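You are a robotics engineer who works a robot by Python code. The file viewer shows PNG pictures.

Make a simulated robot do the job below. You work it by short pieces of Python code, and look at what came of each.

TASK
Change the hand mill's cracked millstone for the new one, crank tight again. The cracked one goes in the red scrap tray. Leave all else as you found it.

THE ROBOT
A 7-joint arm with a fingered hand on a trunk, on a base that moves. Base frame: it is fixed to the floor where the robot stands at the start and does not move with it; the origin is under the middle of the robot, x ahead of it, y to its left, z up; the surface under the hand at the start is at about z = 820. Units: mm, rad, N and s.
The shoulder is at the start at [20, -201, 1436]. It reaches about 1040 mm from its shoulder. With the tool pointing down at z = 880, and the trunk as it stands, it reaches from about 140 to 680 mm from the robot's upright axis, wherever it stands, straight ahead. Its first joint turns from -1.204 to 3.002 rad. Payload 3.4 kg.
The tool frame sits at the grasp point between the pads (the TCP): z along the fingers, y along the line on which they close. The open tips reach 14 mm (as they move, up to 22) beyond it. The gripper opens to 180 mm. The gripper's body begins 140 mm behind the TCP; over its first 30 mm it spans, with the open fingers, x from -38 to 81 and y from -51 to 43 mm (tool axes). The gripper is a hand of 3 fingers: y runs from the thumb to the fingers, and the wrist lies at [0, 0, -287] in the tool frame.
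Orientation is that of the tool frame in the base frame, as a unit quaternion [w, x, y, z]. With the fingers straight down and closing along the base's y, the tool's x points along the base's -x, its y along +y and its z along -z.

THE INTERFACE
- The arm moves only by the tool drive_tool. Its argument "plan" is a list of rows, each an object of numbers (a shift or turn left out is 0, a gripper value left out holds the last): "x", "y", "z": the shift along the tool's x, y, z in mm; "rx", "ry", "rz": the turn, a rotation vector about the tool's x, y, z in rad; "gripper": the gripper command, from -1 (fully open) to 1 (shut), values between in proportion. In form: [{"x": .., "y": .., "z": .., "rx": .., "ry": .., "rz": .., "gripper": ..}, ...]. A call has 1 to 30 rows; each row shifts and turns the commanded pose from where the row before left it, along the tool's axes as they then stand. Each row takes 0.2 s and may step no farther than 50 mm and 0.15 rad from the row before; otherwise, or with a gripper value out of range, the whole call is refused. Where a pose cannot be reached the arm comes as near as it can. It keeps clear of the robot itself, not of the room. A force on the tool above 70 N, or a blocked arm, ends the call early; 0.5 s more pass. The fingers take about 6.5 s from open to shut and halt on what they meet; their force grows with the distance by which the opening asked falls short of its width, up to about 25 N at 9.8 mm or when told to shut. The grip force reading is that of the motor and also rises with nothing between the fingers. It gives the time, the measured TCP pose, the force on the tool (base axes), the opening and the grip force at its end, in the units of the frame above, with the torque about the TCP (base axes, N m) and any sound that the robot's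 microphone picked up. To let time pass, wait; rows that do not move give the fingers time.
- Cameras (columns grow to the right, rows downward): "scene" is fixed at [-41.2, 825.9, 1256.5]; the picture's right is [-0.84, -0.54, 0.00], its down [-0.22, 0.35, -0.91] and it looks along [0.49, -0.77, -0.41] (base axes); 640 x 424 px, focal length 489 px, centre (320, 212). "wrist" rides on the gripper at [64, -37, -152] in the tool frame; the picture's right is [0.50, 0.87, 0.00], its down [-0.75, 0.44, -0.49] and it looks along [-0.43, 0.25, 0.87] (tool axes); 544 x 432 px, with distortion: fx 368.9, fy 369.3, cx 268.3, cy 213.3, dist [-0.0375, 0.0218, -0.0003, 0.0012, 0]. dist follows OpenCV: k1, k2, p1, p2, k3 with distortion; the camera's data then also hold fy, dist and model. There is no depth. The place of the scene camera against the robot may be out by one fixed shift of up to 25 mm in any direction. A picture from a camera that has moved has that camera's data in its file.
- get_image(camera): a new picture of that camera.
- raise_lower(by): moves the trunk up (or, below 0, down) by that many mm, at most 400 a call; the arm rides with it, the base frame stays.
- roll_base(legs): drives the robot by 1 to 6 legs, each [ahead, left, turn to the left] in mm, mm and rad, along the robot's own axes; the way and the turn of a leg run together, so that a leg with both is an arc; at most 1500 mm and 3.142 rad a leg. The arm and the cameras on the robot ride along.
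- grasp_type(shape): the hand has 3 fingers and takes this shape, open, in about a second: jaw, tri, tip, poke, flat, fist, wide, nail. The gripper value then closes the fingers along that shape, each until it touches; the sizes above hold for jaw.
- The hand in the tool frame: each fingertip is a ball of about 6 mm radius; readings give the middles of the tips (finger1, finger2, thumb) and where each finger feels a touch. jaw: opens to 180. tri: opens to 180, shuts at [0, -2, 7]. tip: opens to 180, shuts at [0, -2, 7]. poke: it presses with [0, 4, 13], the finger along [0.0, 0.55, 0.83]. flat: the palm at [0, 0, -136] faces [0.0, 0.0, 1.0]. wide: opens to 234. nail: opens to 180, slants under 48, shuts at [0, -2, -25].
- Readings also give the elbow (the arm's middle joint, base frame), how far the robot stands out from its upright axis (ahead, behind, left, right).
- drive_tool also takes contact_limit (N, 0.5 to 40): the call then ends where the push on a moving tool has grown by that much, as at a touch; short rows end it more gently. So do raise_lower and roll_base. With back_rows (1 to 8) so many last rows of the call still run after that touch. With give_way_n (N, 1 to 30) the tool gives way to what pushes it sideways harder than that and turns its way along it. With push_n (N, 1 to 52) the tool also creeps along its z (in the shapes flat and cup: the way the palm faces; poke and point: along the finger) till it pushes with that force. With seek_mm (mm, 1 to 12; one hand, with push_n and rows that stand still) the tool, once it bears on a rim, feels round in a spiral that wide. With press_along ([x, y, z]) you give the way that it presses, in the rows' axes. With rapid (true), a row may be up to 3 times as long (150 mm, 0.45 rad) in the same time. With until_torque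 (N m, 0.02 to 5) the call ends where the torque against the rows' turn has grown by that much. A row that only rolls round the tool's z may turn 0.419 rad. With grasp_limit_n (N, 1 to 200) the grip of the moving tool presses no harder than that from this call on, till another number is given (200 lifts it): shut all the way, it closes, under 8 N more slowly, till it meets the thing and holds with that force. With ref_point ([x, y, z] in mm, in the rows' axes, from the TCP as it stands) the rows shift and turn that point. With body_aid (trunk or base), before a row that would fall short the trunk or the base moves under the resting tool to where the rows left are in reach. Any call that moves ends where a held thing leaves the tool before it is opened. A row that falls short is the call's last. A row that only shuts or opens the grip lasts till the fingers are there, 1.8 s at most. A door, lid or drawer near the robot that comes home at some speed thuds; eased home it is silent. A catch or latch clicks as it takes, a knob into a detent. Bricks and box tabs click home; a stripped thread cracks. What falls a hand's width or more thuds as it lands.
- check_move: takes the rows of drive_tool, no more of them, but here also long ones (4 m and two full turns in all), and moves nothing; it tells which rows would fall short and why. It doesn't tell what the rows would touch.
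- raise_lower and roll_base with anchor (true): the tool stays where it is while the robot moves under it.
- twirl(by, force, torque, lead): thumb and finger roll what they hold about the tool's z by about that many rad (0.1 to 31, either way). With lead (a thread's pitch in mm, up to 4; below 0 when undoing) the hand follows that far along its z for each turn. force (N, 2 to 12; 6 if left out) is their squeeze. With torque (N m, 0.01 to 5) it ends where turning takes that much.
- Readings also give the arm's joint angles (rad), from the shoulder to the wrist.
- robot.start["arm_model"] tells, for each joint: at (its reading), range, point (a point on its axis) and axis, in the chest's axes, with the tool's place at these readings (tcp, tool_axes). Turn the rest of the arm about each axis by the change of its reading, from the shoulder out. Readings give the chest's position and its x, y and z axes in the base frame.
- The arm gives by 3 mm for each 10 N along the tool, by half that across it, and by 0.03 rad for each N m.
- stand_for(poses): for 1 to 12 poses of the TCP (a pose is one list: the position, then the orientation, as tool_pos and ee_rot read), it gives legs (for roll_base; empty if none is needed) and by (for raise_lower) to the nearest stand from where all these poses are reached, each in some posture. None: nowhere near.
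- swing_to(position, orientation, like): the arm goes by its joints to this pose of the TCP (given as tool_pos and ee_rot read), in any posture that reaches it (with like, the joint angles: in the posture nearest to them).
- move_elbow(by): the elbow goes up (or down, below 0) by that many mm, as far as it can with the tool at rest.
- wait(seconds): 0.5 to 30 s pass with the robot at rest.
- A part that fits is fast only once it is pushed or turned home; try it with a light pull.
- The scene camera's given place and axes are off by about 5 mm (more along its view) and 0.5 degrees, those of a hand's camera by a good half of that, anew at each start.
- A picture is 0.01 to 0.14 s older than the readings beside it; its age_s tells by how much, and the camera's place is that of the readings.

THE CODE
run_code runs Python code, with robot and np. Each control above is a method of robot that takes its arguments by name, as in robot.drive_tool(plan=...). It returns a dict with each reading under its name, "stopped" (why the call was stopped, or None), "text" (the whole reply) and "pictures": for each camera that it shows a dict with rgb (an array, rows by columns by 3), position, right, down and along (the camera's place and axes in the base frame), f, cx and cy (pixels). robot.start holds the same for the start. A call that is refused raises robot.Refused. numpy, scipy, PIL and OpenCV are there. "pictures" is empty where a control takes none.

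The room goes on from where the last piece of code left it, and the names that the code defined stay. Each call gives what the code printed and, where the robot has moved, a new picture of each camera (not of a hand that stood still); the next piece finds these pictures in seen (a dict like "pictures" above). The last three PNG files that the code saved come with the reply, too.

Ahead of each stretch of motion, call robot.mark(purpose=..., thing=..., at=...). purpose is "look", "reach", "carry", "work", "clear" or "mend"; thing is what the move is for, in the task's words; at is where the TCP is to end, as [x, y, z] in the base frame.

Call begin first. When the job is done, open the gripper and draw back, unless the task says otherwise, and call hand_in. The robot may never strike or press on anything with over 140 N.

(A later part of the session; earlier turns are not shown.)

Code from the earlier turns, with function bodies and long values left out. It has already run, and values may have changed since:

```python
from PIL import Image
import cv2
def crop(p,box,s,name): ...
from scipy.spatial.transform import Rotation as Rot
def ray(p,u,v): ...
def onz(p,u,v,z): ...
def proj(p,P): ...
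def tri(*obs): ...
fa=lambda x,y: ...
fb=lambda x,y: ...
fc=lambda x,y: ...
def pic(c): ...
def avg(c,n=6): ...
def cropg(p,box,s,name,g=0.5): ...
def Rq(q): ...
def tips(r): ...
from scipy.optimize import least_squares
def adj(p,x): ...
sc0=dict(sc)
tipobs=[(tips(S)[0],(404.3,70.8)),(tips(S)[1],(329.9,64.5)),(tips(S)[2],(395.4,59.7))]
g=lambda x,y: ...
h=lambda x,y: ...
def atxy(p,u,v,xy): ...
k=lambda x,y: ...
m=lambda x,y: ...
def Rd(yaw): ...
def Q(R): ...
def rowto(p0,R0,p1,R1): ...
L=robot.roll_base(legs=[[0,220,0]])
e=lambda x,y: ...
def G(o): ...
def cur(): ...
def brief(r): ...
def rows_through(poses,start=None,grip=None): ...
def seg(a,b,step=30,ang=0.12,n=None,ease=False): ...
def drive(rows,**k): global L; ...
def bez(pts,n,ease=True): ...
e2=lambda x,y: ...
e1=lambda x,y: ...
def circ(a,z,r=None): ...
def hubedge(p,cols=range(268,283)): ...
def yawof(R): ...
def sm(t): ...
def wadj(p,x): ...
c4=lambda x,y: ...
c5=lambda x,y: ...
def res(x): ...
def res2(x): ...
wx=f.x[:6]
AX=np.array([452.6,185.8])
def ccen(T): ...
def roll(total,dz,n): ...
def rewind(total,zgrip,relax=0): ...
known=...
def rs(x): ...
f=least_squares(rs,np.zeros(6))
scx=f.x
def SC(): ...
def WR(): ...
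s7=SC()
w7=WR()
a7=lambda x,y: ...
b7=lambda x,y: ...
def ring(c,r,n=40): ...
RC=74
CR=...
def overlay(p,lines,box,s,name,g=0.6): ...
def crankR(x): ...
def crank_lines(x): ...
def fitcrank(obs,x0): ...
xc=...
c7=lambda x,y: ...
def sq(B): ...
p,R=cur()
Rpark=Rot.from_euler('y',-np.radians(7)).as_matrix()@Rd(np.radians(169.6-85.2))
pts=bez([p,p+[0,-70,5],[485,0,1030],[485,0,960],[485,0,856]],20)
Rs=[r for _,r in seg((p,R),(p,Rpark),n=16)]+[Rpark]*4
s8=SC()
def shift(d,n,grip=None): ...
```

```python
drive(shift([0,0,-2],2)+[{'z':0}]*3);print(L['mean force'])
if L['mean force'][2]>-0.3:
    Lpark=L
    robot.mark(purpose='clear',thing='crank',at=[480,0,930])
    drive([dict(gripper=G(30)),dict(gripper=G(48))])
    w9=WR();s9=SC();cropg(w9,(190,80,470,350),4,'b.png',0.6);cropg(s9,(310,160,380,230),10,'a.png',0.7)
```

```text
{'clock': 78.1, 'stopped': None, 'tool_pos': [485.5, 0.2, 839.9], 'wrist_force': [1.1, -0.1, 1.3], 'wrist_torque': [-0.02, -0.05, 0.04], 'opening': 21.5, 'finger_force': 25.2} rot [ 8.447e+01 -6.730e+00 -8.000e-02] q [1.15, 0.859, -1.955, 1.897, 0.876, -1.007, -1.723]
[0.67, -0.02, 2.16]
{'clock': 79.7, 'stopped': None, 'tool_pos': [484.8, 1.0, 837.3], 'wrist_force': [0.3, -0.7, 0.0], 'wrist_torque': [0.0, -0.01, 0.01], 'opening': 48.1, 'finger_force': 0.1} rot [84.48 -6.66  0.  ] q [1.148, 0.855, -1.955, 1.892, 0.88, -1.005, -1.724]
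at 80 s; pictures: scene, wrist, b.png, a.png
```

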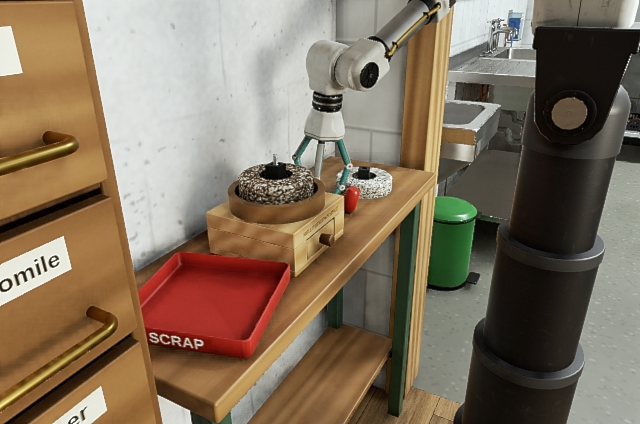

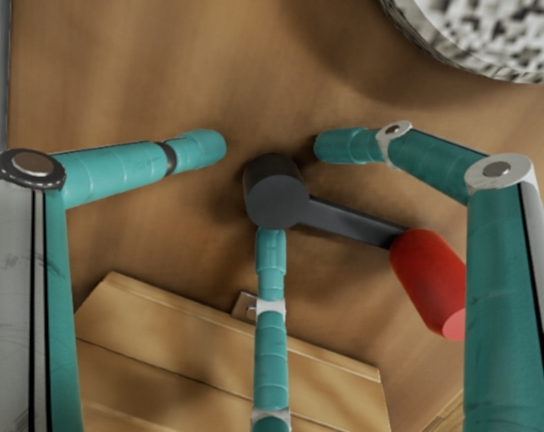

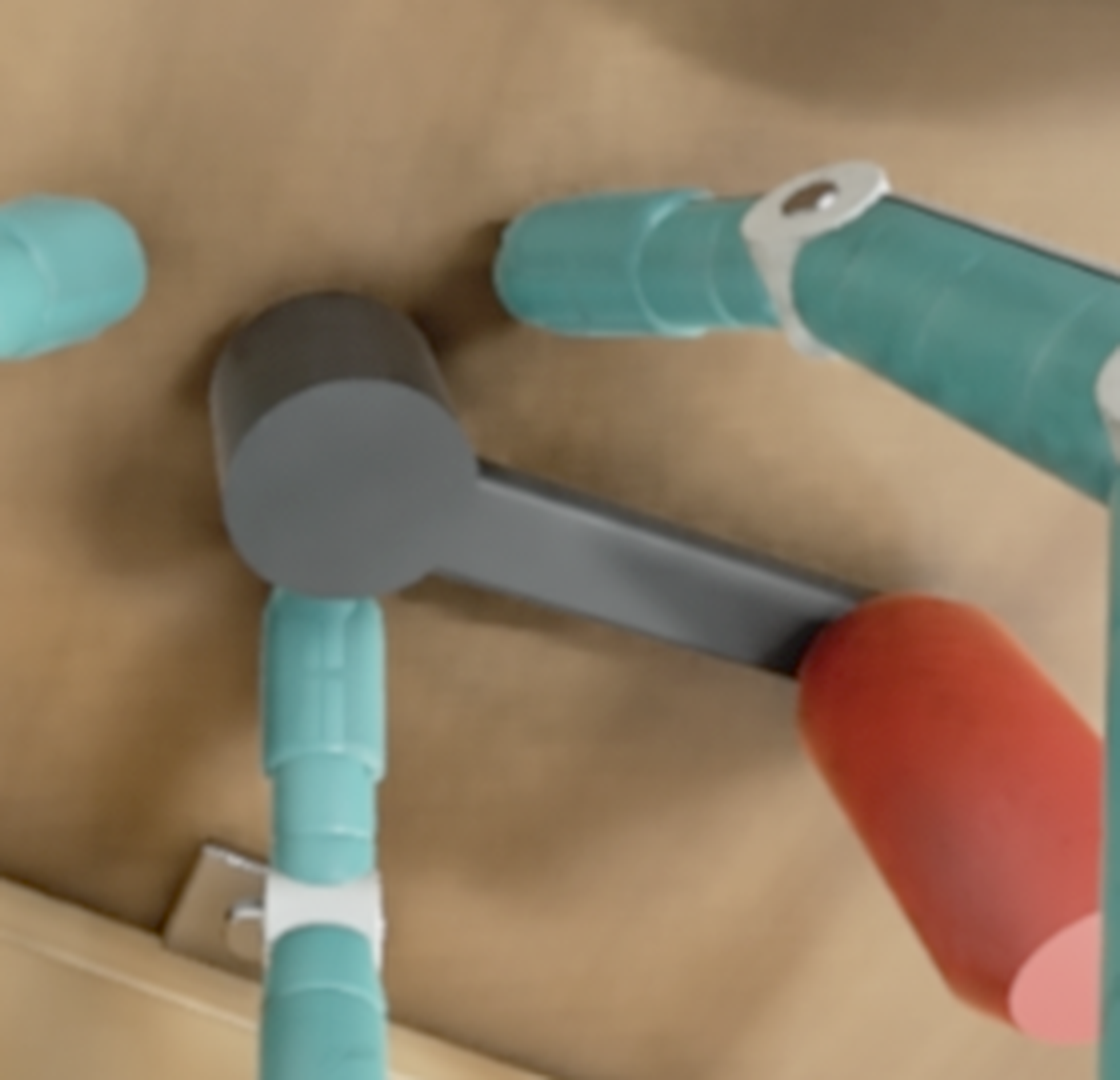

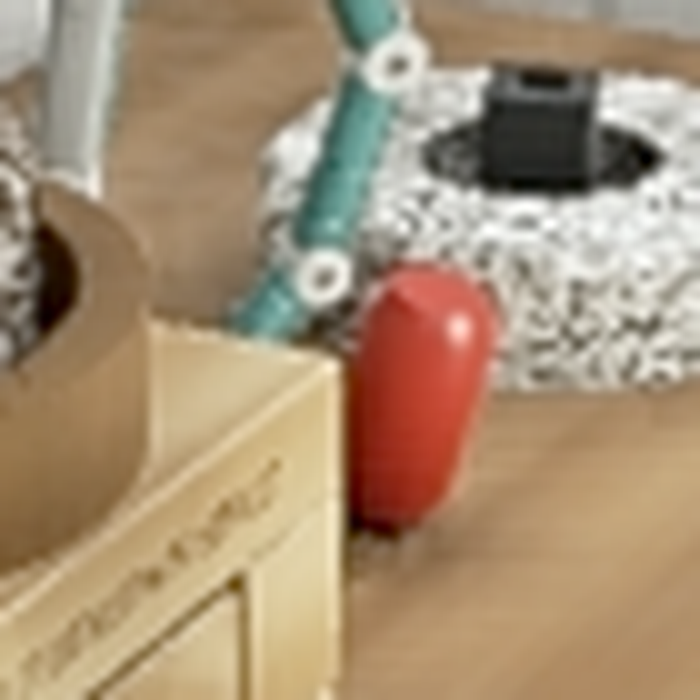

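```python
sc=adj(sc0,scx)
for n,(x,y) in dict(stonetop=(460,622),stoneL=(120,670),stoneR=(802,645),rimL=(25,790),rimR=(897,735)).items():print(n,atxy(*g(x,y),AX))
YS=np.radians(30)
robot.mark(purpose='reach',thing='cracked millstone',at=[*AX.tolist(),948])
p,R=cur()
up=[p+[0,0,8],p+[-1,0,28],p+[-2,0,55]]
pts=bez([up[-1],[480,0,1020],[470,40,1050],[*AX,1050],[*AX,1012]],20,ease=False)
Rs=[r for _,r in seg((p,R),(p,Rd(YS)),n=16)]+[Rd(YS)]*4
rows=rows_through([(q,R) for q in up]+list(zip(pts,Rs)))
for r in rows[3:]:r['gripper']=G(156)
print(np.round(pts))
drive(rows);print(L['fingertips'])
w10=WR();s10=SC()
mill=lambda: [ring((*AX,931),84),ring((*AX,931),73),ring((*AX,900),84),ring((*AX,950),65),ring((*AX,956),28),ring((*AX,992),3)]
overlay(w10,mill(),(130,30,410,290),4,'a.png');overlay(s10,mill(),(215,115,340,230),8,'b.png')
```

```text
stonetop [452.2 185.5 955.9]
stoneL [500.4 229.9 950.4]
stoneR [396.8 149.1 950.6]
rimL [513.6 244.8 927.9]
rimR [380.3 140.6 932.5]
[[4.820e+02 1.000e+00 9.160e+02]
 [4.810e+02 3.000e+00 9.380e+02]
 [4.800e+02 7.000e+00 9.570e+02]
 [4.790e+02 1.200e+01 9.730e+02]
 [4.770e+02 1.800e+01 9.870e+02]
 [4.760e+02 2.600e+01 9.990e+02]
 [4.740e+02 3.600e+01 1.010e+03]
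 [4.720e+02 4.700e+01 1.018e+03]
 [4.700e+02 6.000e+01 1.025e+03]
 [4.680e+02 7.300e+01 1.030e+03]
 [4.660e+02 8.700e+01 1.034e+03]
 [4.640e+02 1.020e+02 1.036e+03]
 [4.620e+02 1.170e+02 1.038e+03]
 [4.600e+02 1.320e+02 1.037e+03]
 [4.580e+02 1.460e+02 1.036e+03]
 [4.560e+02 1.580e+02 1.033e+03]
 [4.550e+02 1.690e+02 1.030e+03]
 [4.540e+02 1.780e+02 1.025e+03]
 [4.530e+02 1.840e+02 1.019e+03]
 [4.530e+02 1.860e+02 1.012e+03]]
{'clock': 84.8, 'stopped': None, 'tool_pos': [453.4, 184.5, 1011.4], 'wrist_force': [-0.9, 0.1, 0.6], 'wrist_torque': [-0.04, 0.03, -0.04], 'opening': 157.2, 'finger_force': 0.0} rot [29.66 -0.17 -0.19] q [1.333, 0.571, -1.705, 2.107, 1.258, -1.457, -0.522]
[[72.3, 41.1, 8.3], [-72.6, 41.9, 8.3], [0.1, -84.8, 8.2]]
at 85 s; pictures: scene, wrist, a.png, b.png
```

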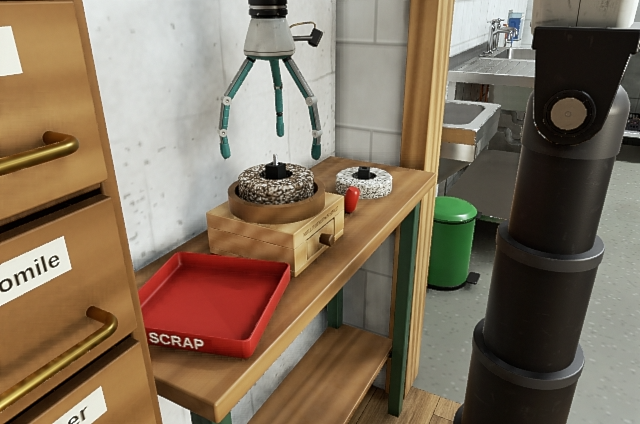

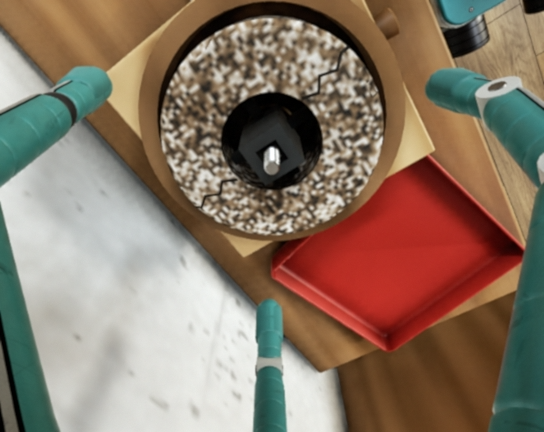

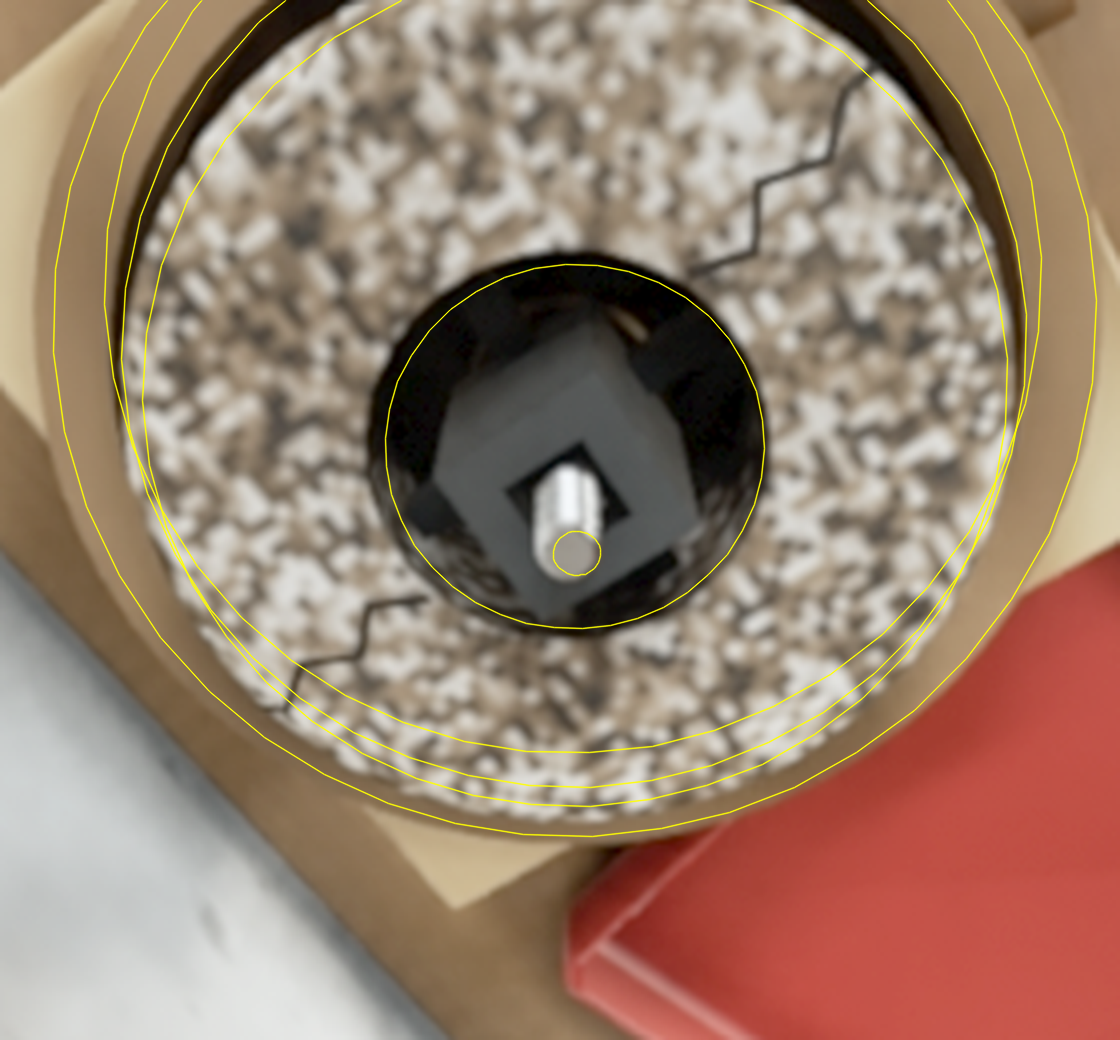

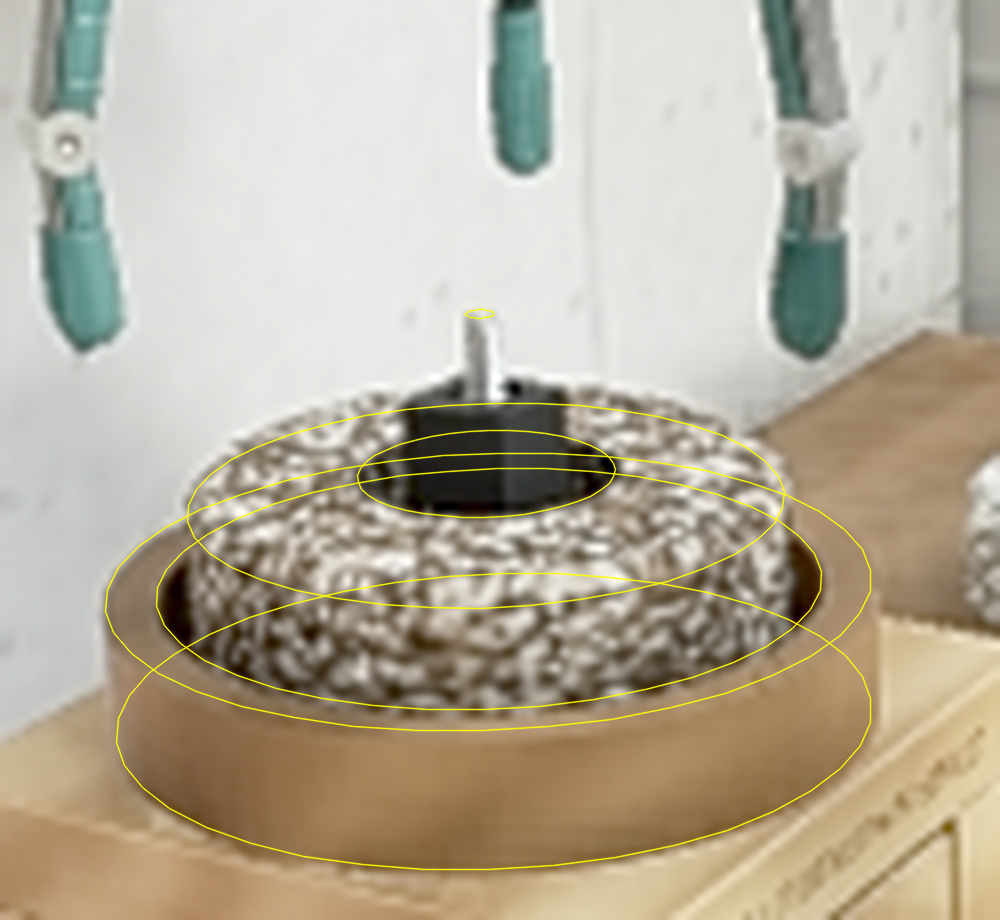

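```python
a10=lambda x,y:(w10,130+x/4-.5,30+y/4-.5)
print('stud',onz(*a10(568,553),992))
sq([onz(*a10(x,y),974) for x,y in[(432,472),(600,372),(700,528),(538,621),(432,472)]])
print('tray',[onz(w10,u,v,849).round() for u,v in[(272,274),(389,351),(430,155)]])
drive(rows_through(seg(cur(),([452.8,185.3,949],Rd(YS)),n=6,ease=True)))
drive([dict(gripper=1)]*3);print(L['text']);print(ccen(tips(L)));Lold=L
w11=WR();cropg(w11,(190,130,350,290),6,'a.png',0.5)
```

```text
stud [453.53747261 185.24046614 992.        ]
[26.5 26.1 26.6 26.5] [1.5 3.1 2.5 2.7]
tray [array([544., 348., 849.]), array([477., 530., 849.]), array([351., 299., 849.])]
{'clock': 86.3, 'stopped': None, 'tool_pos': [453.2, 185.3, 949.1], 'wrist_force': [-0.2, 0.1, -0.7], 'wrist_torque': [0.02, -0.02, -0.01], 'opening': 157.2, 'finger_force': 0.1} rot [ 3.027e+01 -3.000e-02 -1.100e-01] q [1.241, 0.548, -1.763, 2.023, 1.148, -1.384, -0.555]
{'clock': 88.7, 'stopped': None, 'tool_pos': [452.1, 185.2, 950.0], 'wrist_force': [1.0, -1.4, 0.7], 'wrist_torque': [0.04, 0.01, -0.02], 'opening': 122.9, 'finger_force': 24.2} rot [30.27 -0.08  0.14] q [1.251, 0.548, -1.773, 2.023, 1.152, -1.374, -0.552]
clock: 88.7
tool_pos: [452.1, 185.2, 950.0]
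ee_rot: [0.001, -0.261, 0.965, 0.001]
wrist_force: [1.0, -1.4, 0.7]
mean force: [0.35, -0.42, -0.08]
wrist_torque: [0.04, 0.01, -0.02]
opening: 122.9
finger_force: 24.2
shape: jaw
fingertips: [[60.1, 36.0, 7.5], [-58.2, 33.5, 7.6], [0.1, -67.3, 7.4]]
touch: [[57.9, 34.1, 7.4], [-54.8, 32.1, 6.9], [0.3, -63.8, 7.5]]
joint angles: [1.251, 0.548, -1.773, 2.023, 1.152, -1.374, -0.552]
elbow: [343.8, -155.6, 1320.0]
joints allow a turn about the tool's z of: [4.014, -2.618]
trunk travel left (down, up): [-543.0, 0.0]
robot x, y, heading: [2.5, 219.5, 0.005]
stands out: [506.0, 263.0, 254.0, 450.0]
chest position: [4.3, 216.1, 1435.6]
chest axes: [[1.0, -0.0001, -0.0022], [0.0001, 1.0, 0.0036], [0.0022, -0.0036, 1.0]]
(array([450.24, 185.13]), 68.18, array([942.4, 942.6, 942.5]))
at 89 s; pictures: scene, wrist, a.png
```

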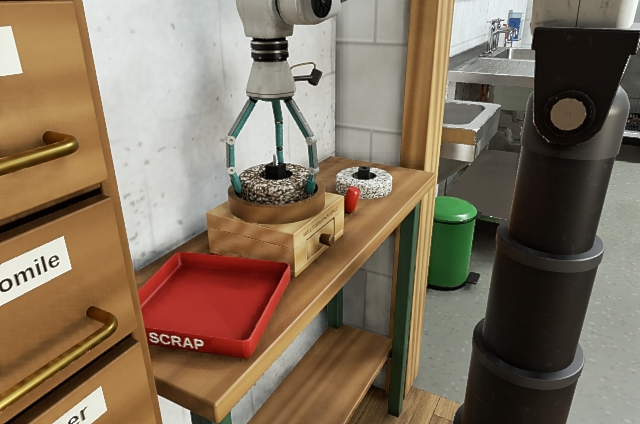

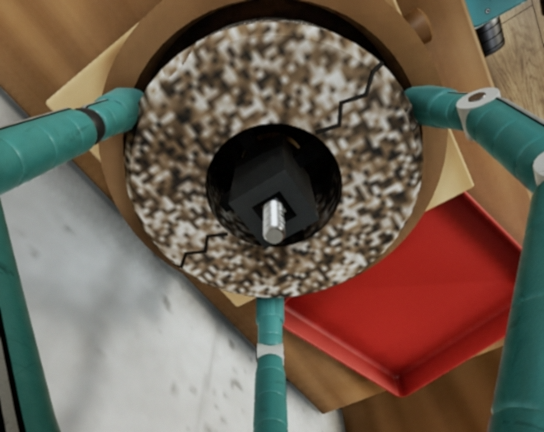

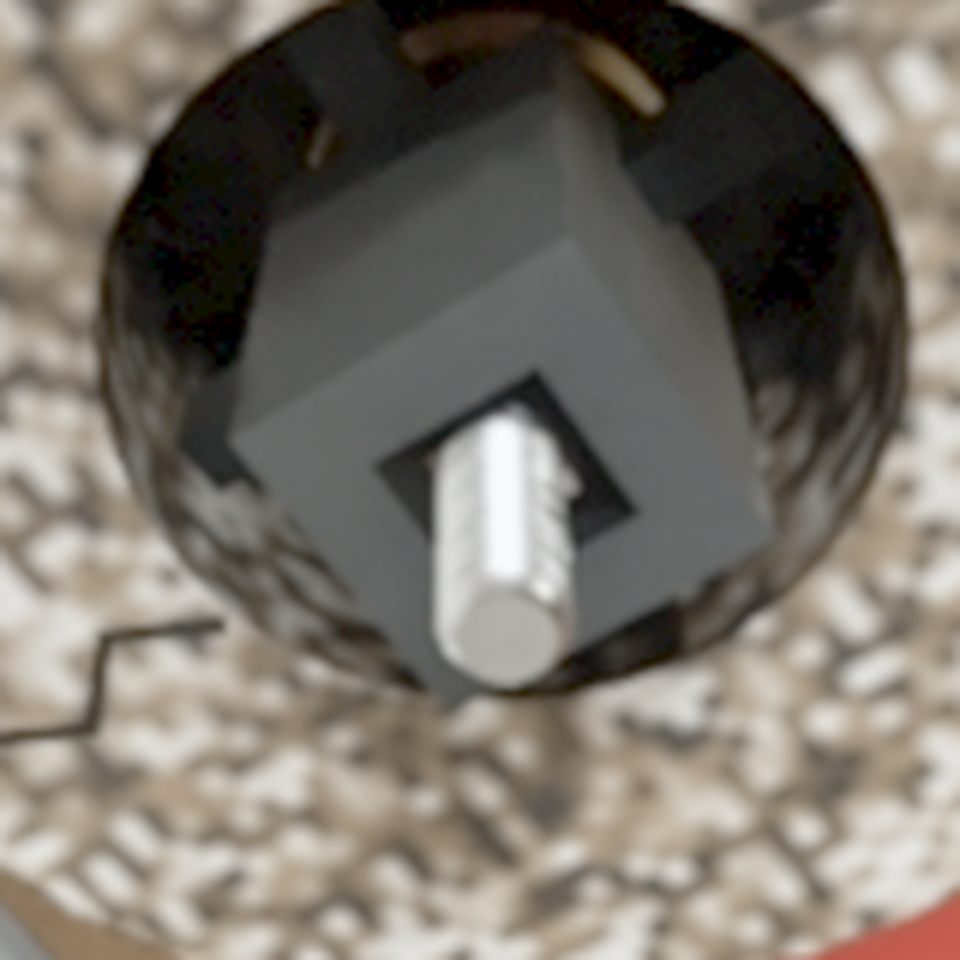

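```python
a11=lambda x,y:(w11,190+x/6-.5,130+y/6-.5)
B11=np.array([onz(*a11(x,y),974) for x,y in[(228,437),(572,237),(775,535),(447,712),(228,437)]]);sq(B11);print(B11[:4].mean(0),onz(*a11(507,637),992))
robot.mark(purpose='carry',thing='cracked millstone',at=[452.5,185.2,1050])
drive([dict(z=-2),dict(z=-3)]+[dict(z=-5)]*19+[{'z':0}]*2,contact_limit=28);print(L['text'])
w12=WR();s12=SC();cropg(w12,(190,130,350,290),6,'a.png',0.5);cropg(s12,(215,85,340,225),7,'b.png',0.7)
```

```text
[26.3 25.8 26.4 26.2] [3.1 3.8 3.9 3.5]
[452.52752619 186.70284961 974.        ] [452.60524416 186.54340919 992.        ]
{'clock': 93.6, 'stopped': None, 'tool_pos': [452.3, 186.4, 1049.4], 'wrist_force': [-0.4, 0.0, -10.6], 'wrist_torque': [0.01, -0.01, 0.01], 'opening': 122.9, 'finger_force': 25.1} rot [ 3.027e+01 -3.000e-02 -1.100e-01] q [1.393, 0.579, -1.667, 2.143, 1.337, -1.496, -0.517]
clock: 93.6
tool_pos: [452.3, 186.4, 1049.4]
ee_rot: [0.0, -0.261, 0.965, -0.001]
wrist_force: [-0.4, 0.0, -10.6]
mean force: [-0.1, 0.04, -10.32]
wrist_torque: [0.01, -0.01, 0.01]
opening: 122.9
finger_force: 25.1
shape: jaw
fingertips: [[60.9, 36.3, 7.6], [-58.3, 34.9, 7.0], [0.1, -67.3, 7.4]]
touch: [[57.9, 33.6, 7.8], [-54.5, 32.8, 7.1], [0.5, -63.8, 7.4]]
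joint angles: [1.393, 0.579, -1.667, 2.143, 1.337, -1.496, -0.517]
elbow: [351.6, -164.5, 1374.5]
joints allow a turn about the tool's z of: [3.665, -2.443]
trunk travel left (down, up): [-543.0, 0.0]
robot x, y, heading: [2.5, 219.5, 0.005]
stands out: [505.0, 263.0, 254.0, 458.0]
chest position: [5.2, 215.2, 1436.0]
chest axes: [[1.0, 0.0, -0.003], [0.0, 1.0, 0.0034], [0.003, -0.0034, 1.0]]
at 94 s; pictures: scene, wrist, a.png, b.png
```

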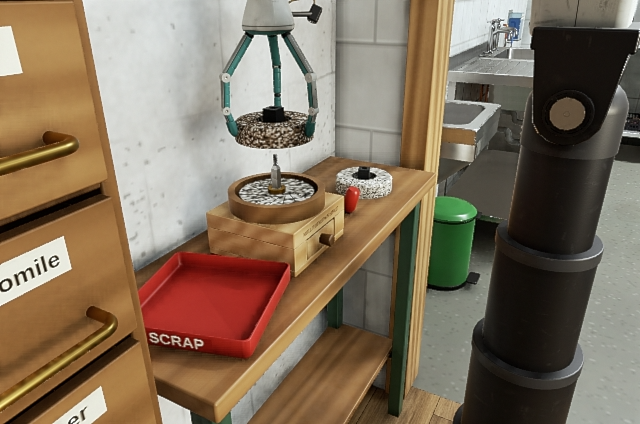

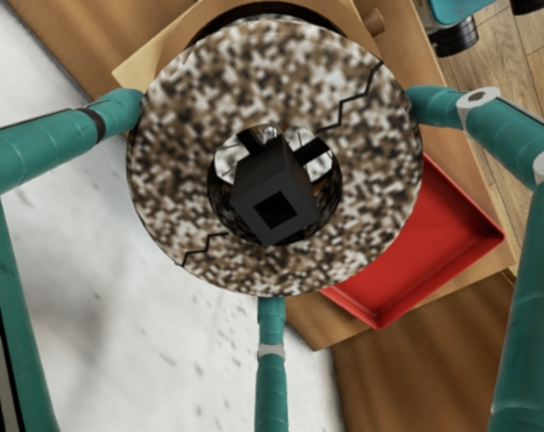

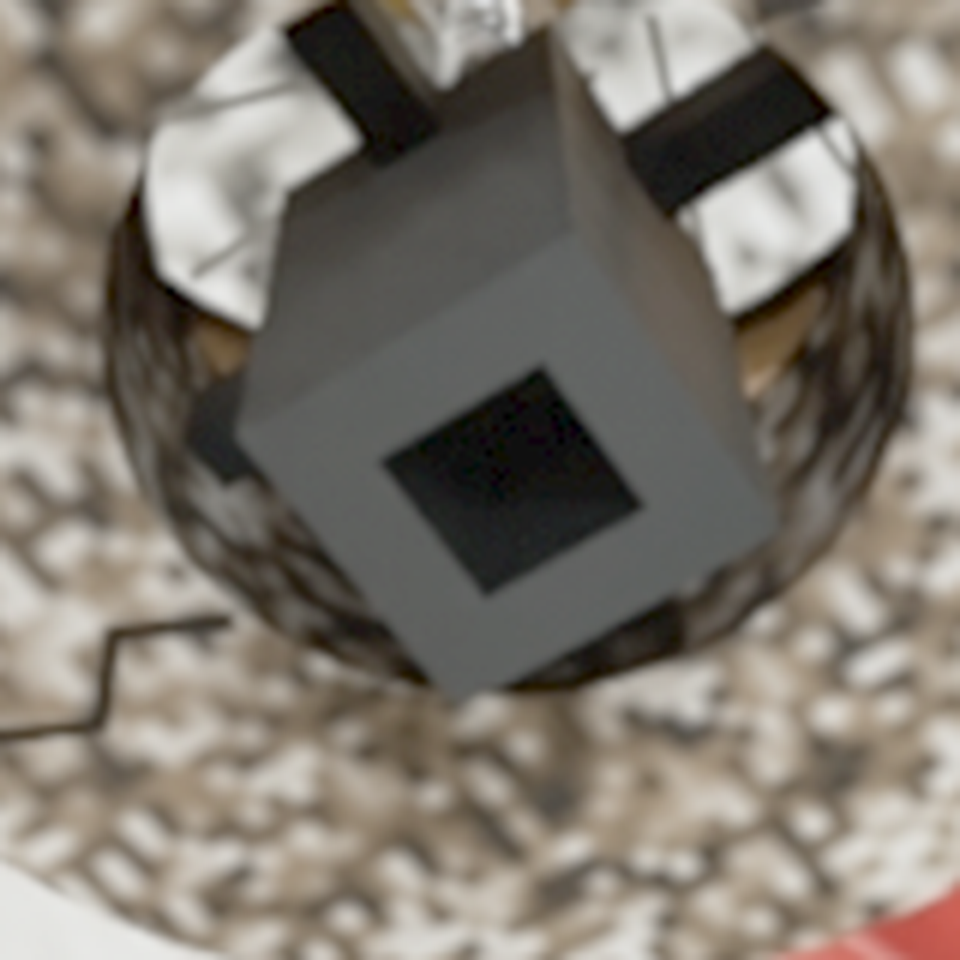

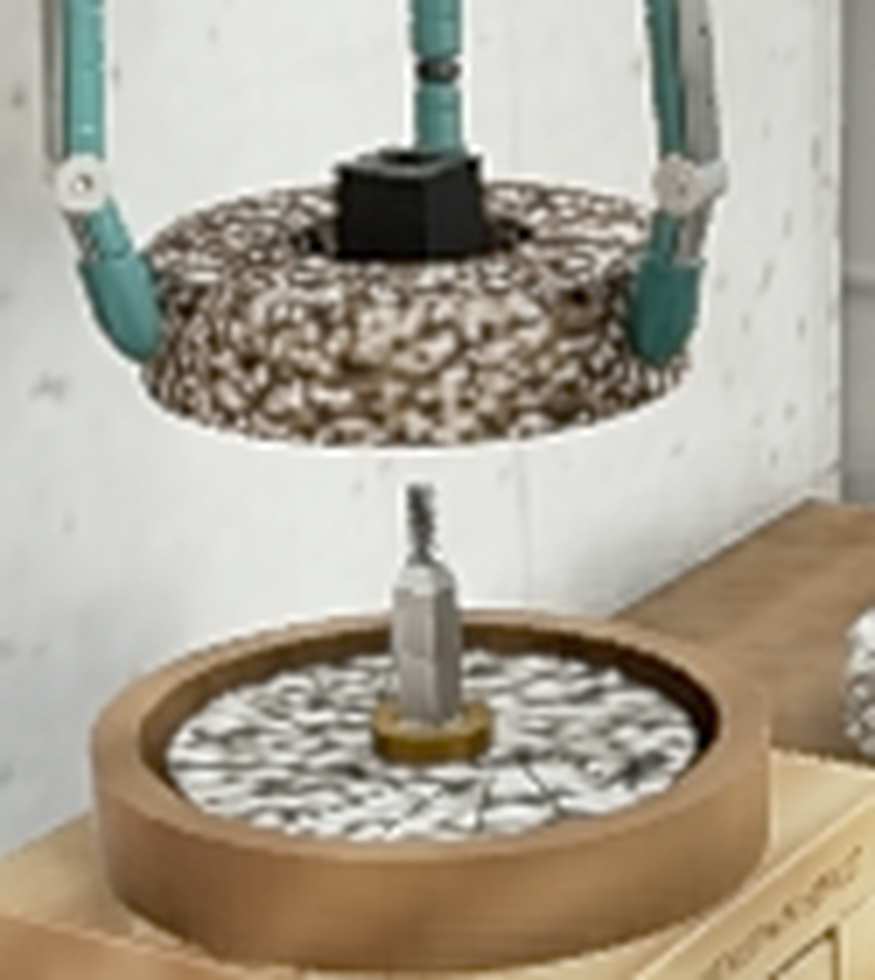

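```python
Lup=L
TR=np.array([420,401])
p,R=cur()
pts=bez([p,[440,290,1055],[*TR,1050],[*TR,980],[*TR,868]],18)
rows=rows_through([(q,Rd(YS)) for q in pts])
t=robot.check_move(plan=rows+[dict(z=20)])['text'];print(t,np.round(pts))
if t.startswith('every'):
    robot.mark(purpose='carry',thing='cracked millstone to the red scrap tray',at=[*TR.tolist(),853])
    drive(rows)
```

```text
every row is in reach
fingertips at the last pose, as now bent (base frame): [[351.0, 402.0, 840.0], [454.0, 460.0, 842.0], [455.0, 343.0, 841.0]] [[ 451.  200. 1050.]
 [ 449.  217. 1051.]
 [ 446.  236. 1051.]
 [ 443.  258. 1050.]
 [ 440.  280. 1049.]
 [ 436.  303. 1045.]
 [ 433.  324. 1040.]
 [ 430.  343. 1033.]
 [ 427.  360. 1022.]
 [ 425.  373. 1010.]
 [ 423.  384.  994.]
 [ 422.  391.  977.]
 [ 421.  396.  958.]
 [ 420.  399.  938.]
 [ 420.  400.  918.]
 [ 420.  401.  899.]
 [ 420.  401.  882.]
 [ 420.  401.  868.]]
{'clock': 97.7, 'stopped': None, 'tool_pos': [421.1, 402.3, 870.6], 'wrist_force': [0.5, -0.1, -9.6], 'wrist_torque': [0.0, -0.04, 0.0], 'opening': 122.9, 'finger_force': 25.4} rot [ 2.98e+01 -2.00e-02  3.60e-01] q [1.129, -0.007, -1.864, 1.555, 1.114, -1.297, -0.398]
at 98 s; pictures: scene, wrist
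```

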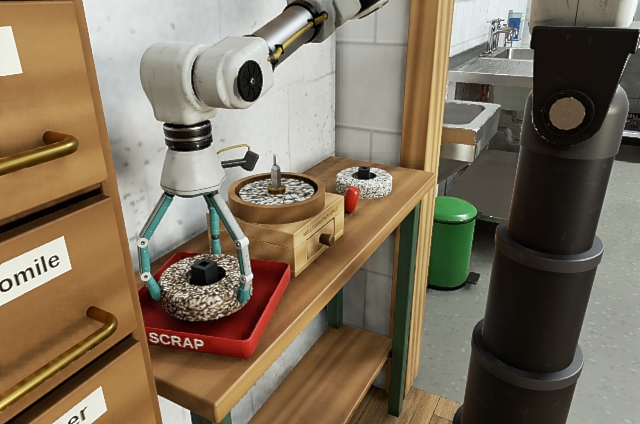

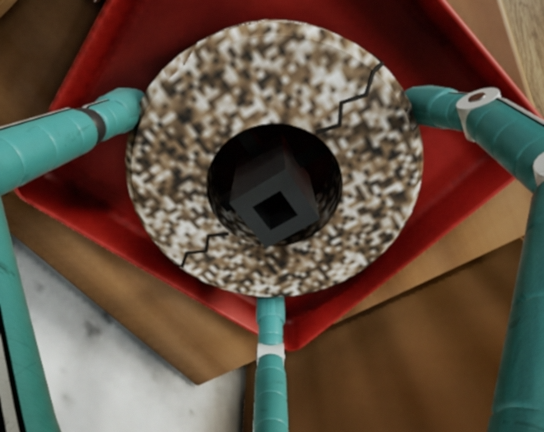

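```python
drive([dict(z=4)]*3+[dict(z=2)]*8,contact_limit=10);print(L['text'])
```

```text
{'clock': 100.4, 'stopped': "stopped in row 11: the force on the tool changed by as much as was asked; the commanded pose now lies on the row's line, as far along as the tool got", 'tool_pos': [420.9, 401.7, 848.7], 'wrist_force': [-0.5, 1.1, -9.6], 'wrist_torque': [-0.08, -0.01, -0.01], 'opening': 123.0, 'finger_force': 25.0} rot [29.77  0.09  0.33] q [1.101, -0.017, -1.878, 1.511, 1.096, -1.272, -0.415]
clock: 100.4
tool_pos: [420.9, 401.7, 848.7]
ee_rot: [0.0, -0.257, 0.967, 0.003]
wrist_force: [-0.5, 1.1, -9.6]
wrist_torque: [-0.08, -0.01, -0.01]
opening: 123.0
finger_force: 25.0
shape: jaw
fingertips: [[59.4, 36.3, 7.5], [-58.3, 35.2, 6.5], [0.1, -67.3, 7.4]]
touch: [[58.1, 34.3, 8.0], [-55.8, 32.4, 7.0], [-0.2, -63.5, 8.1]]
joint angles: [1.101, -0.017, -1.878, 1.511, 1.096, -1.272, -0.415]
elbow: [359.1, 54.6, 1255.0]
joints allow a turn about the tool's z of: [4.189, -2.618]
trunk travel left (down, up): [-544.0, -1.0]
robot x, y, heading: [2.3, 219.5, 0.005]
stands out: [473.0, 263.0, 261.0, 266.0]
chest position: [4.6, 219.1, 1436.8]
chest axes: [[1.0, 0.0, -0.0025], [0.0, 1.0, 0.0008], [0.0025, -0.0008, 1.0]]
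stopped in row 11: the force on the tool changed by as much as was asked; the commanded pose now lies on the row's line, as far along as the tool got
at 100 s; pictures: scene, wrist
```

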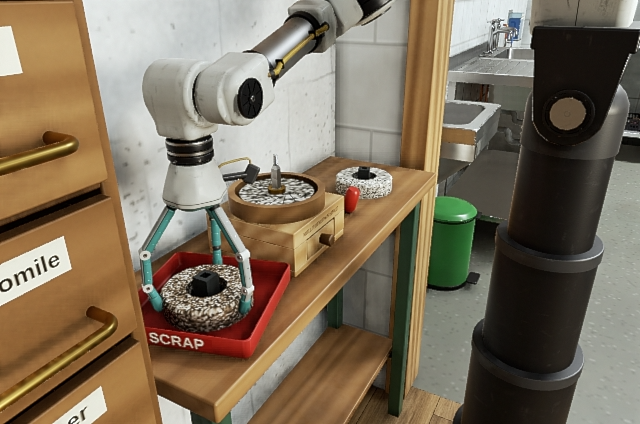

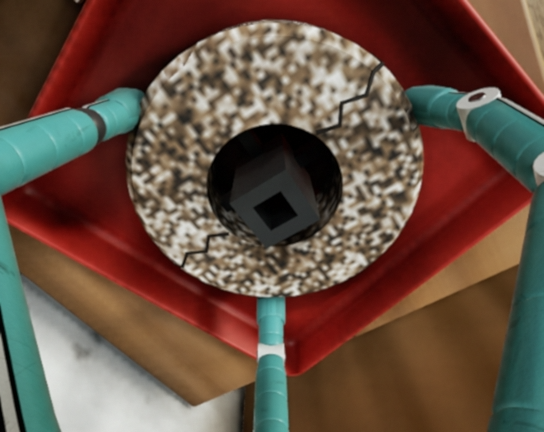

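```python
drive([dict(z=2)]*2+[{'z':0}]*3);print(L['mean force'])
if L['mean force'][2]>-6:
    robot.mark(purpose='clear',thing='cracked millstone',at=[*TR.tolist(),960])
    drive([dict(gripper=G(148))]*2);print(L['fingertips'],L.get('touch'))
```

```text
{'clock': 102.1, 'stopped': None, 'tool_pos': [420.7, 401.3, 848.2], 'wrist_force': [1.3, 1.3, -2.2], 'wrist_torque': [-0.14, 0.06, -0.03], 'opening': 122.6, 'finger_force': 25.3} rot [ 2.977e+01 -2.000e-02  3.600e-01] q [1.1, -0.016, -1.878, 1.51, 1.094, -1.271, -0.415]
[0.68, 0.7, -2.59]
{'clock': 104.7, 'stopped': None, 'tool_pos': [420.5, 400.7, 849.1], 'wrist_force': [0.5, -0.5, 0.3], 'wrist_torque': [0.01, 0.0, -0.03], 'opening': 147.5, 'finger_force': 0.1} rot [29.66  0.04  0.58] q [1.1, -0.01, -1.878, 1.52, 1.089, -1.271, -0.412]
[[70.5, 40.3, 8.6], [-69.0, 39.6, 7.3], [-0.3, -80.2, 6.0]] None
at 105 s; pictures: scene, wrist
```

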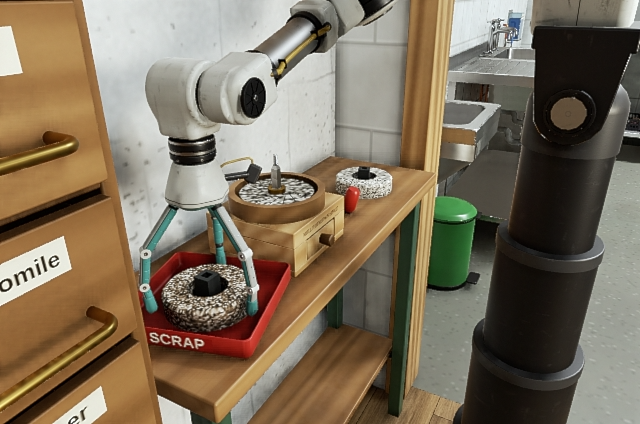

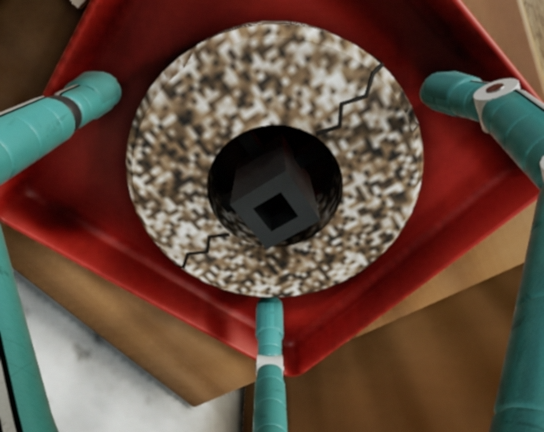

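```python
print('door frame foot',onz(sc,411,386,0),onz(sc,418,375,0),onz(sc,404,397,0))
NS=np.array([449,-141.5]);YN=np.radians(46.7)
robot.mark(purpose='reach',thing='new millstone',at=[*NS.tolist(),847])
p,R=cur()
up=[p+[0,0,8],p+[0,0,28],p+[0,0,55]]
pts=bez([up[-1],[421,400,1020],[430,340,1050],[450,190,1050]],11,ease=False)
drive(rows_through([(q,Rd(YS)) for q in up+pts]))
w13=WR();cropg(w13,(220,70,330,170),9,'a.png',0.9)
```

```text
door frame foot [ 387.08328002 -439.29228602    0.        ] [ 387.00267264 -502.50521397    0.        ] [ 387.15951167 -379.51083582    0.        ]
{'clock': 108.7, 'stopped': None, 'tool_pos': [452.0, 190.8, 1046.8], 'wrist_force': [0.4, -0.2, 0.2], 'wrist_torque': [0.02, -0.01, 0.01], 'opening': 147.4, 'finger_force': 0.1} rot [ 3.027e+01  2.000e-02 -3.600e-01] q [1.386, 0.559, -1.667, 2.131, 1.333, -1.501, -0.51]
at 109 s; pictures: scene, wrist, a.png
```

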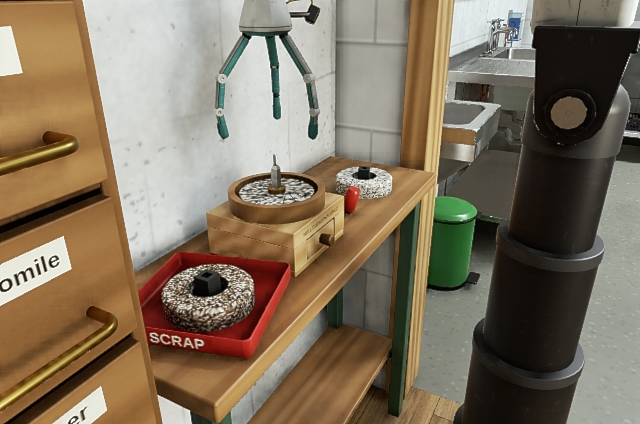

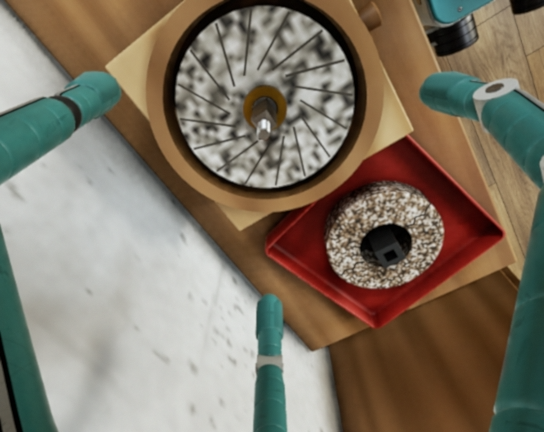

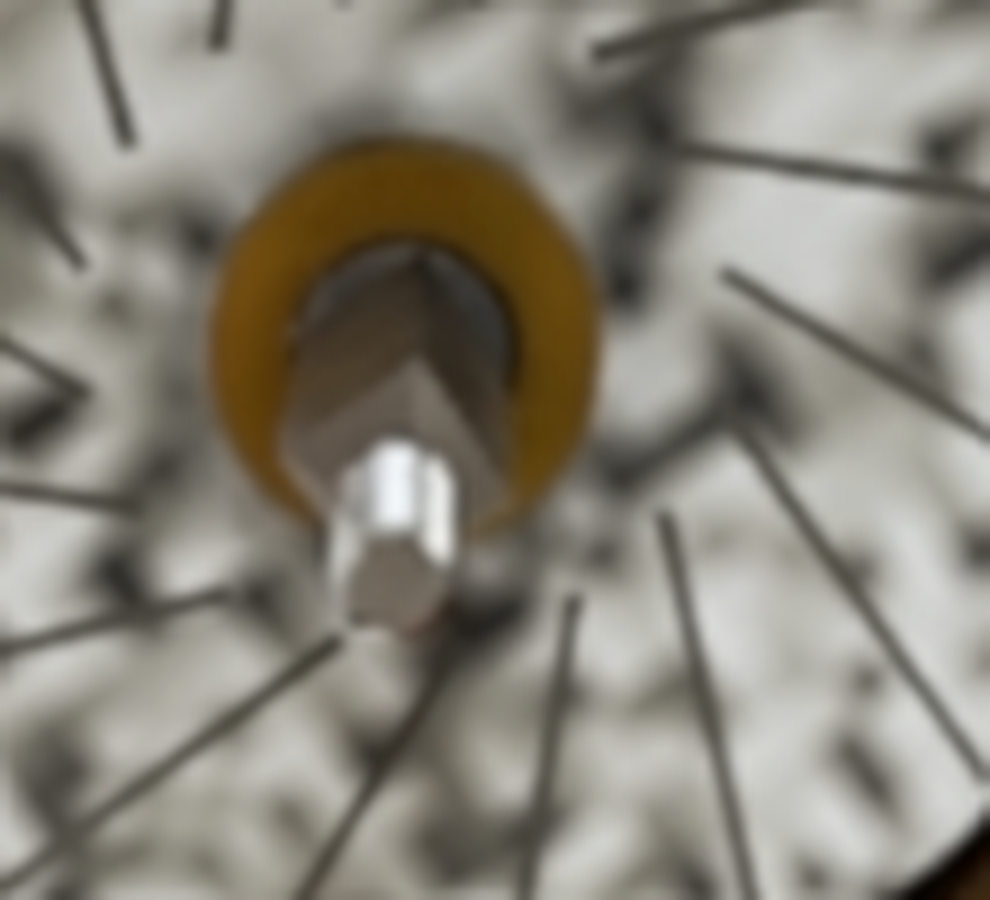

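```python
a13=lambda x,y:(w13,220+x/9-.5,70+y/9-.5)
sq([onz(*a13(x,y),966) for x,y in[(277,437),(417,357),(512,492)]]);print('stud',onz(*a13(395,585),992))
p,R=cur()
pts=bez([p,[450,20,1055],[*NS,1040],[*NS,975],[*NS,925]],16)
Rs=[r for _,r in seg((p,R),(p,Rd(YN)),n=13)]+[Rd(YN)]*3
rows=rows_through(list(zip(pts,Rs)),grip=G(156))
t=robot.check_move(plan=rows+[dict(z=78)])['text'];print(t)
if t.startswith('every'):
    drive(rows);print(L['elbow'])
    w14=WR();cropg(w14,(210,90,330,200),8,'a.png',0.5)
```

```text
[11.5 11.8] [0.4 5.9]
stud [453.29613974 186.59231553 992.        ]
every row is in reach
fingertips at the last pose, as now bent (base frame): [[371.0, -164.0, 839.0], [467.0, -63.0, 840.0], [507.0, -195.0, 840.0]]
{'clock': 112.3, 'stopped': None, 'tool_pos': [449.0, -140.8, 923.6], 'wrist_force': [0.5, -0.2, -0.5], 'wrist_torque': [0.01, 0.01, -0.03], 'opening': 158.6, 'finger_force': 0.1} rot [46.41  0.   -0.  ] q [1.215, 1.203, -1.789, 2.018, 1.185, -1.147, -1.468]
[174.4, -327.5, 1370.7]
at 112 s; pictures: scene, wrist, a.png
```

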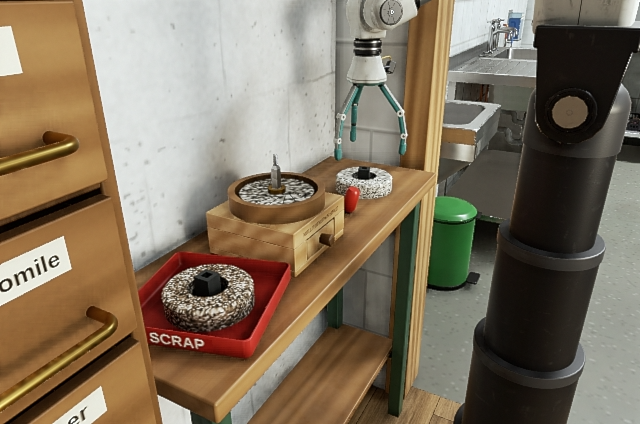

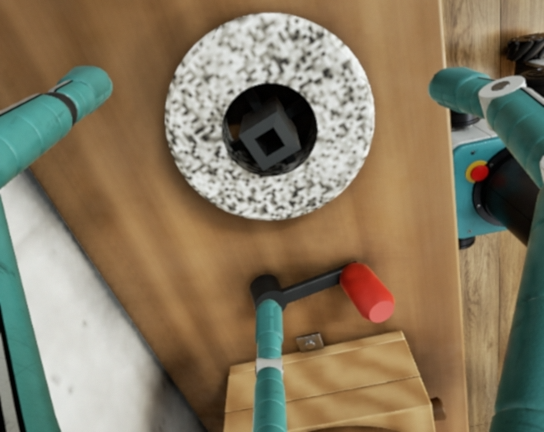

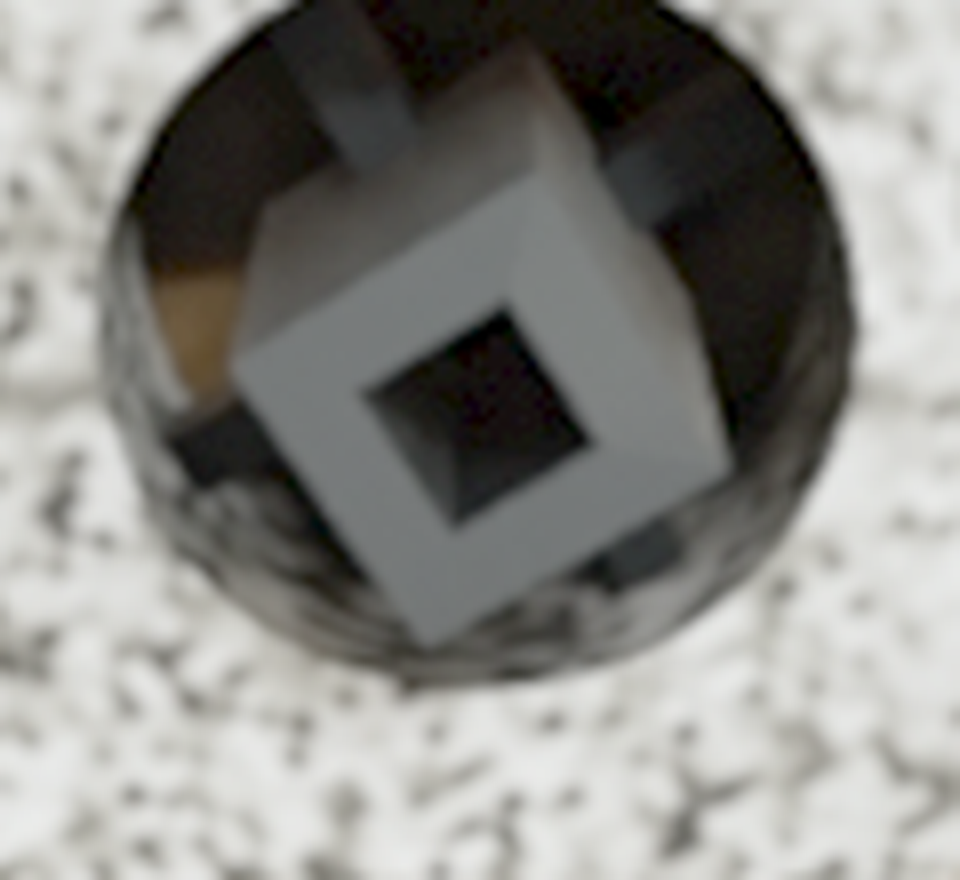

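```python
a14=lambda x,y:(w14,210+x/8-.5,90+y/8-.5)
B=np.array([onz(*a14(x,y),871.5) for x,y in[(230,365),(537,170),(735,470),(426,650),(230,365)]]);sq(B);c=B[:4].mean(0);print(c)
tgt=np.r_[c[:2]+[0,-1.0],847]
assert np.linalg.norm(tgt[:2]-NS)<5
drive(rows_through(seg(cur(),(tgt,Rd(YN)),n=7,ease=True)))
drive([dict(gripper=1)]*3);print(L['text']);print(ccen(tips(L)))
w15=WR();cropg(w15,(190,130,350,290),6,'a.png',0.5)
```

```text
[25.9 26.3 26.7 26.1] [19.5 20.9 19.1 19.1]
[ 446.51217029 -141.82602114  871.5       ]
{'clock': 114.3, 'stopped': None, 'tool_pos': [446.5, -142.2, 848.8], 'wrist_force': [0.3, 0.6, 0.0], 'wrist_torque': [-0.01, 0.01, -0.02], 'opening': 158.6, 'finger_force': 0.1} rot [47.03 -0.06  0.15] q [1.121, 1.115, -1.857, 1.874, 1.108, -0.998, -1.459]
{'clock': 116.7, 'stopped': None, 'tool_pos': [445.9, -142.7, 846.9], 'wrist_force': [1.5, 0.5, -0.4], 'wrist_torque': [-0.01, 0.07, 0.03], 'opening': 123.4, 'finger_force': 24.9} rot [47.03  0.2   0.16] q [1.122, 1.114, -1.857, 1.874, 1.112, -1.0, -1.464]
clock: 116.7
tool_pos: [445.9, -142.7, 846.9]
ee_rot: [-0.001, -0.399, 0.917, 0.002]
wrist_force: [1.5, 0.5, -0.4]
mean force: [0.34, 0.24, 0.04]
wrist_torque: [-0.01, 0.07, 0.03]
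opening: 123.4
finger_force: 24.9
shape: jaw
fingertips: [[58.7, 35.4, 7.3], [-58.2, 33.8, 6.6], [-0.2, -69.2, 6.7]]
touch: [[56.0, 33.0, 6.7], [-56.2, 32.2, 7.5], [0.2, -66.4, 7.4]]
joint angles: [1.122, 1.114, -1.857, 1.874, 1.112, -1.0, -1.464]
elbow: [191.9, -310.8, 1343.5]
joints allow a turn about the tool's z of: [4.538, -1.571]
trunk travel left (down, up): [-543.0, -1.0]
robot x, y, heading: [2.5, 219.5, 0.005]
stands out: [519.0, 263.0, 254.0, 618.0]
chest position: [3.6, 213.1, 1435.9]
chest axes: [[1.0, 0.0, -0.0015], [0.0, 1.0, 0.0054], [0.0015, -0.0054, 1.0]]
(array([ 445.99, -143.79]), 68.36, array([839.8, 840.4, 839.9]))
at 117 s; pictures: scene, wrist, a.png
```

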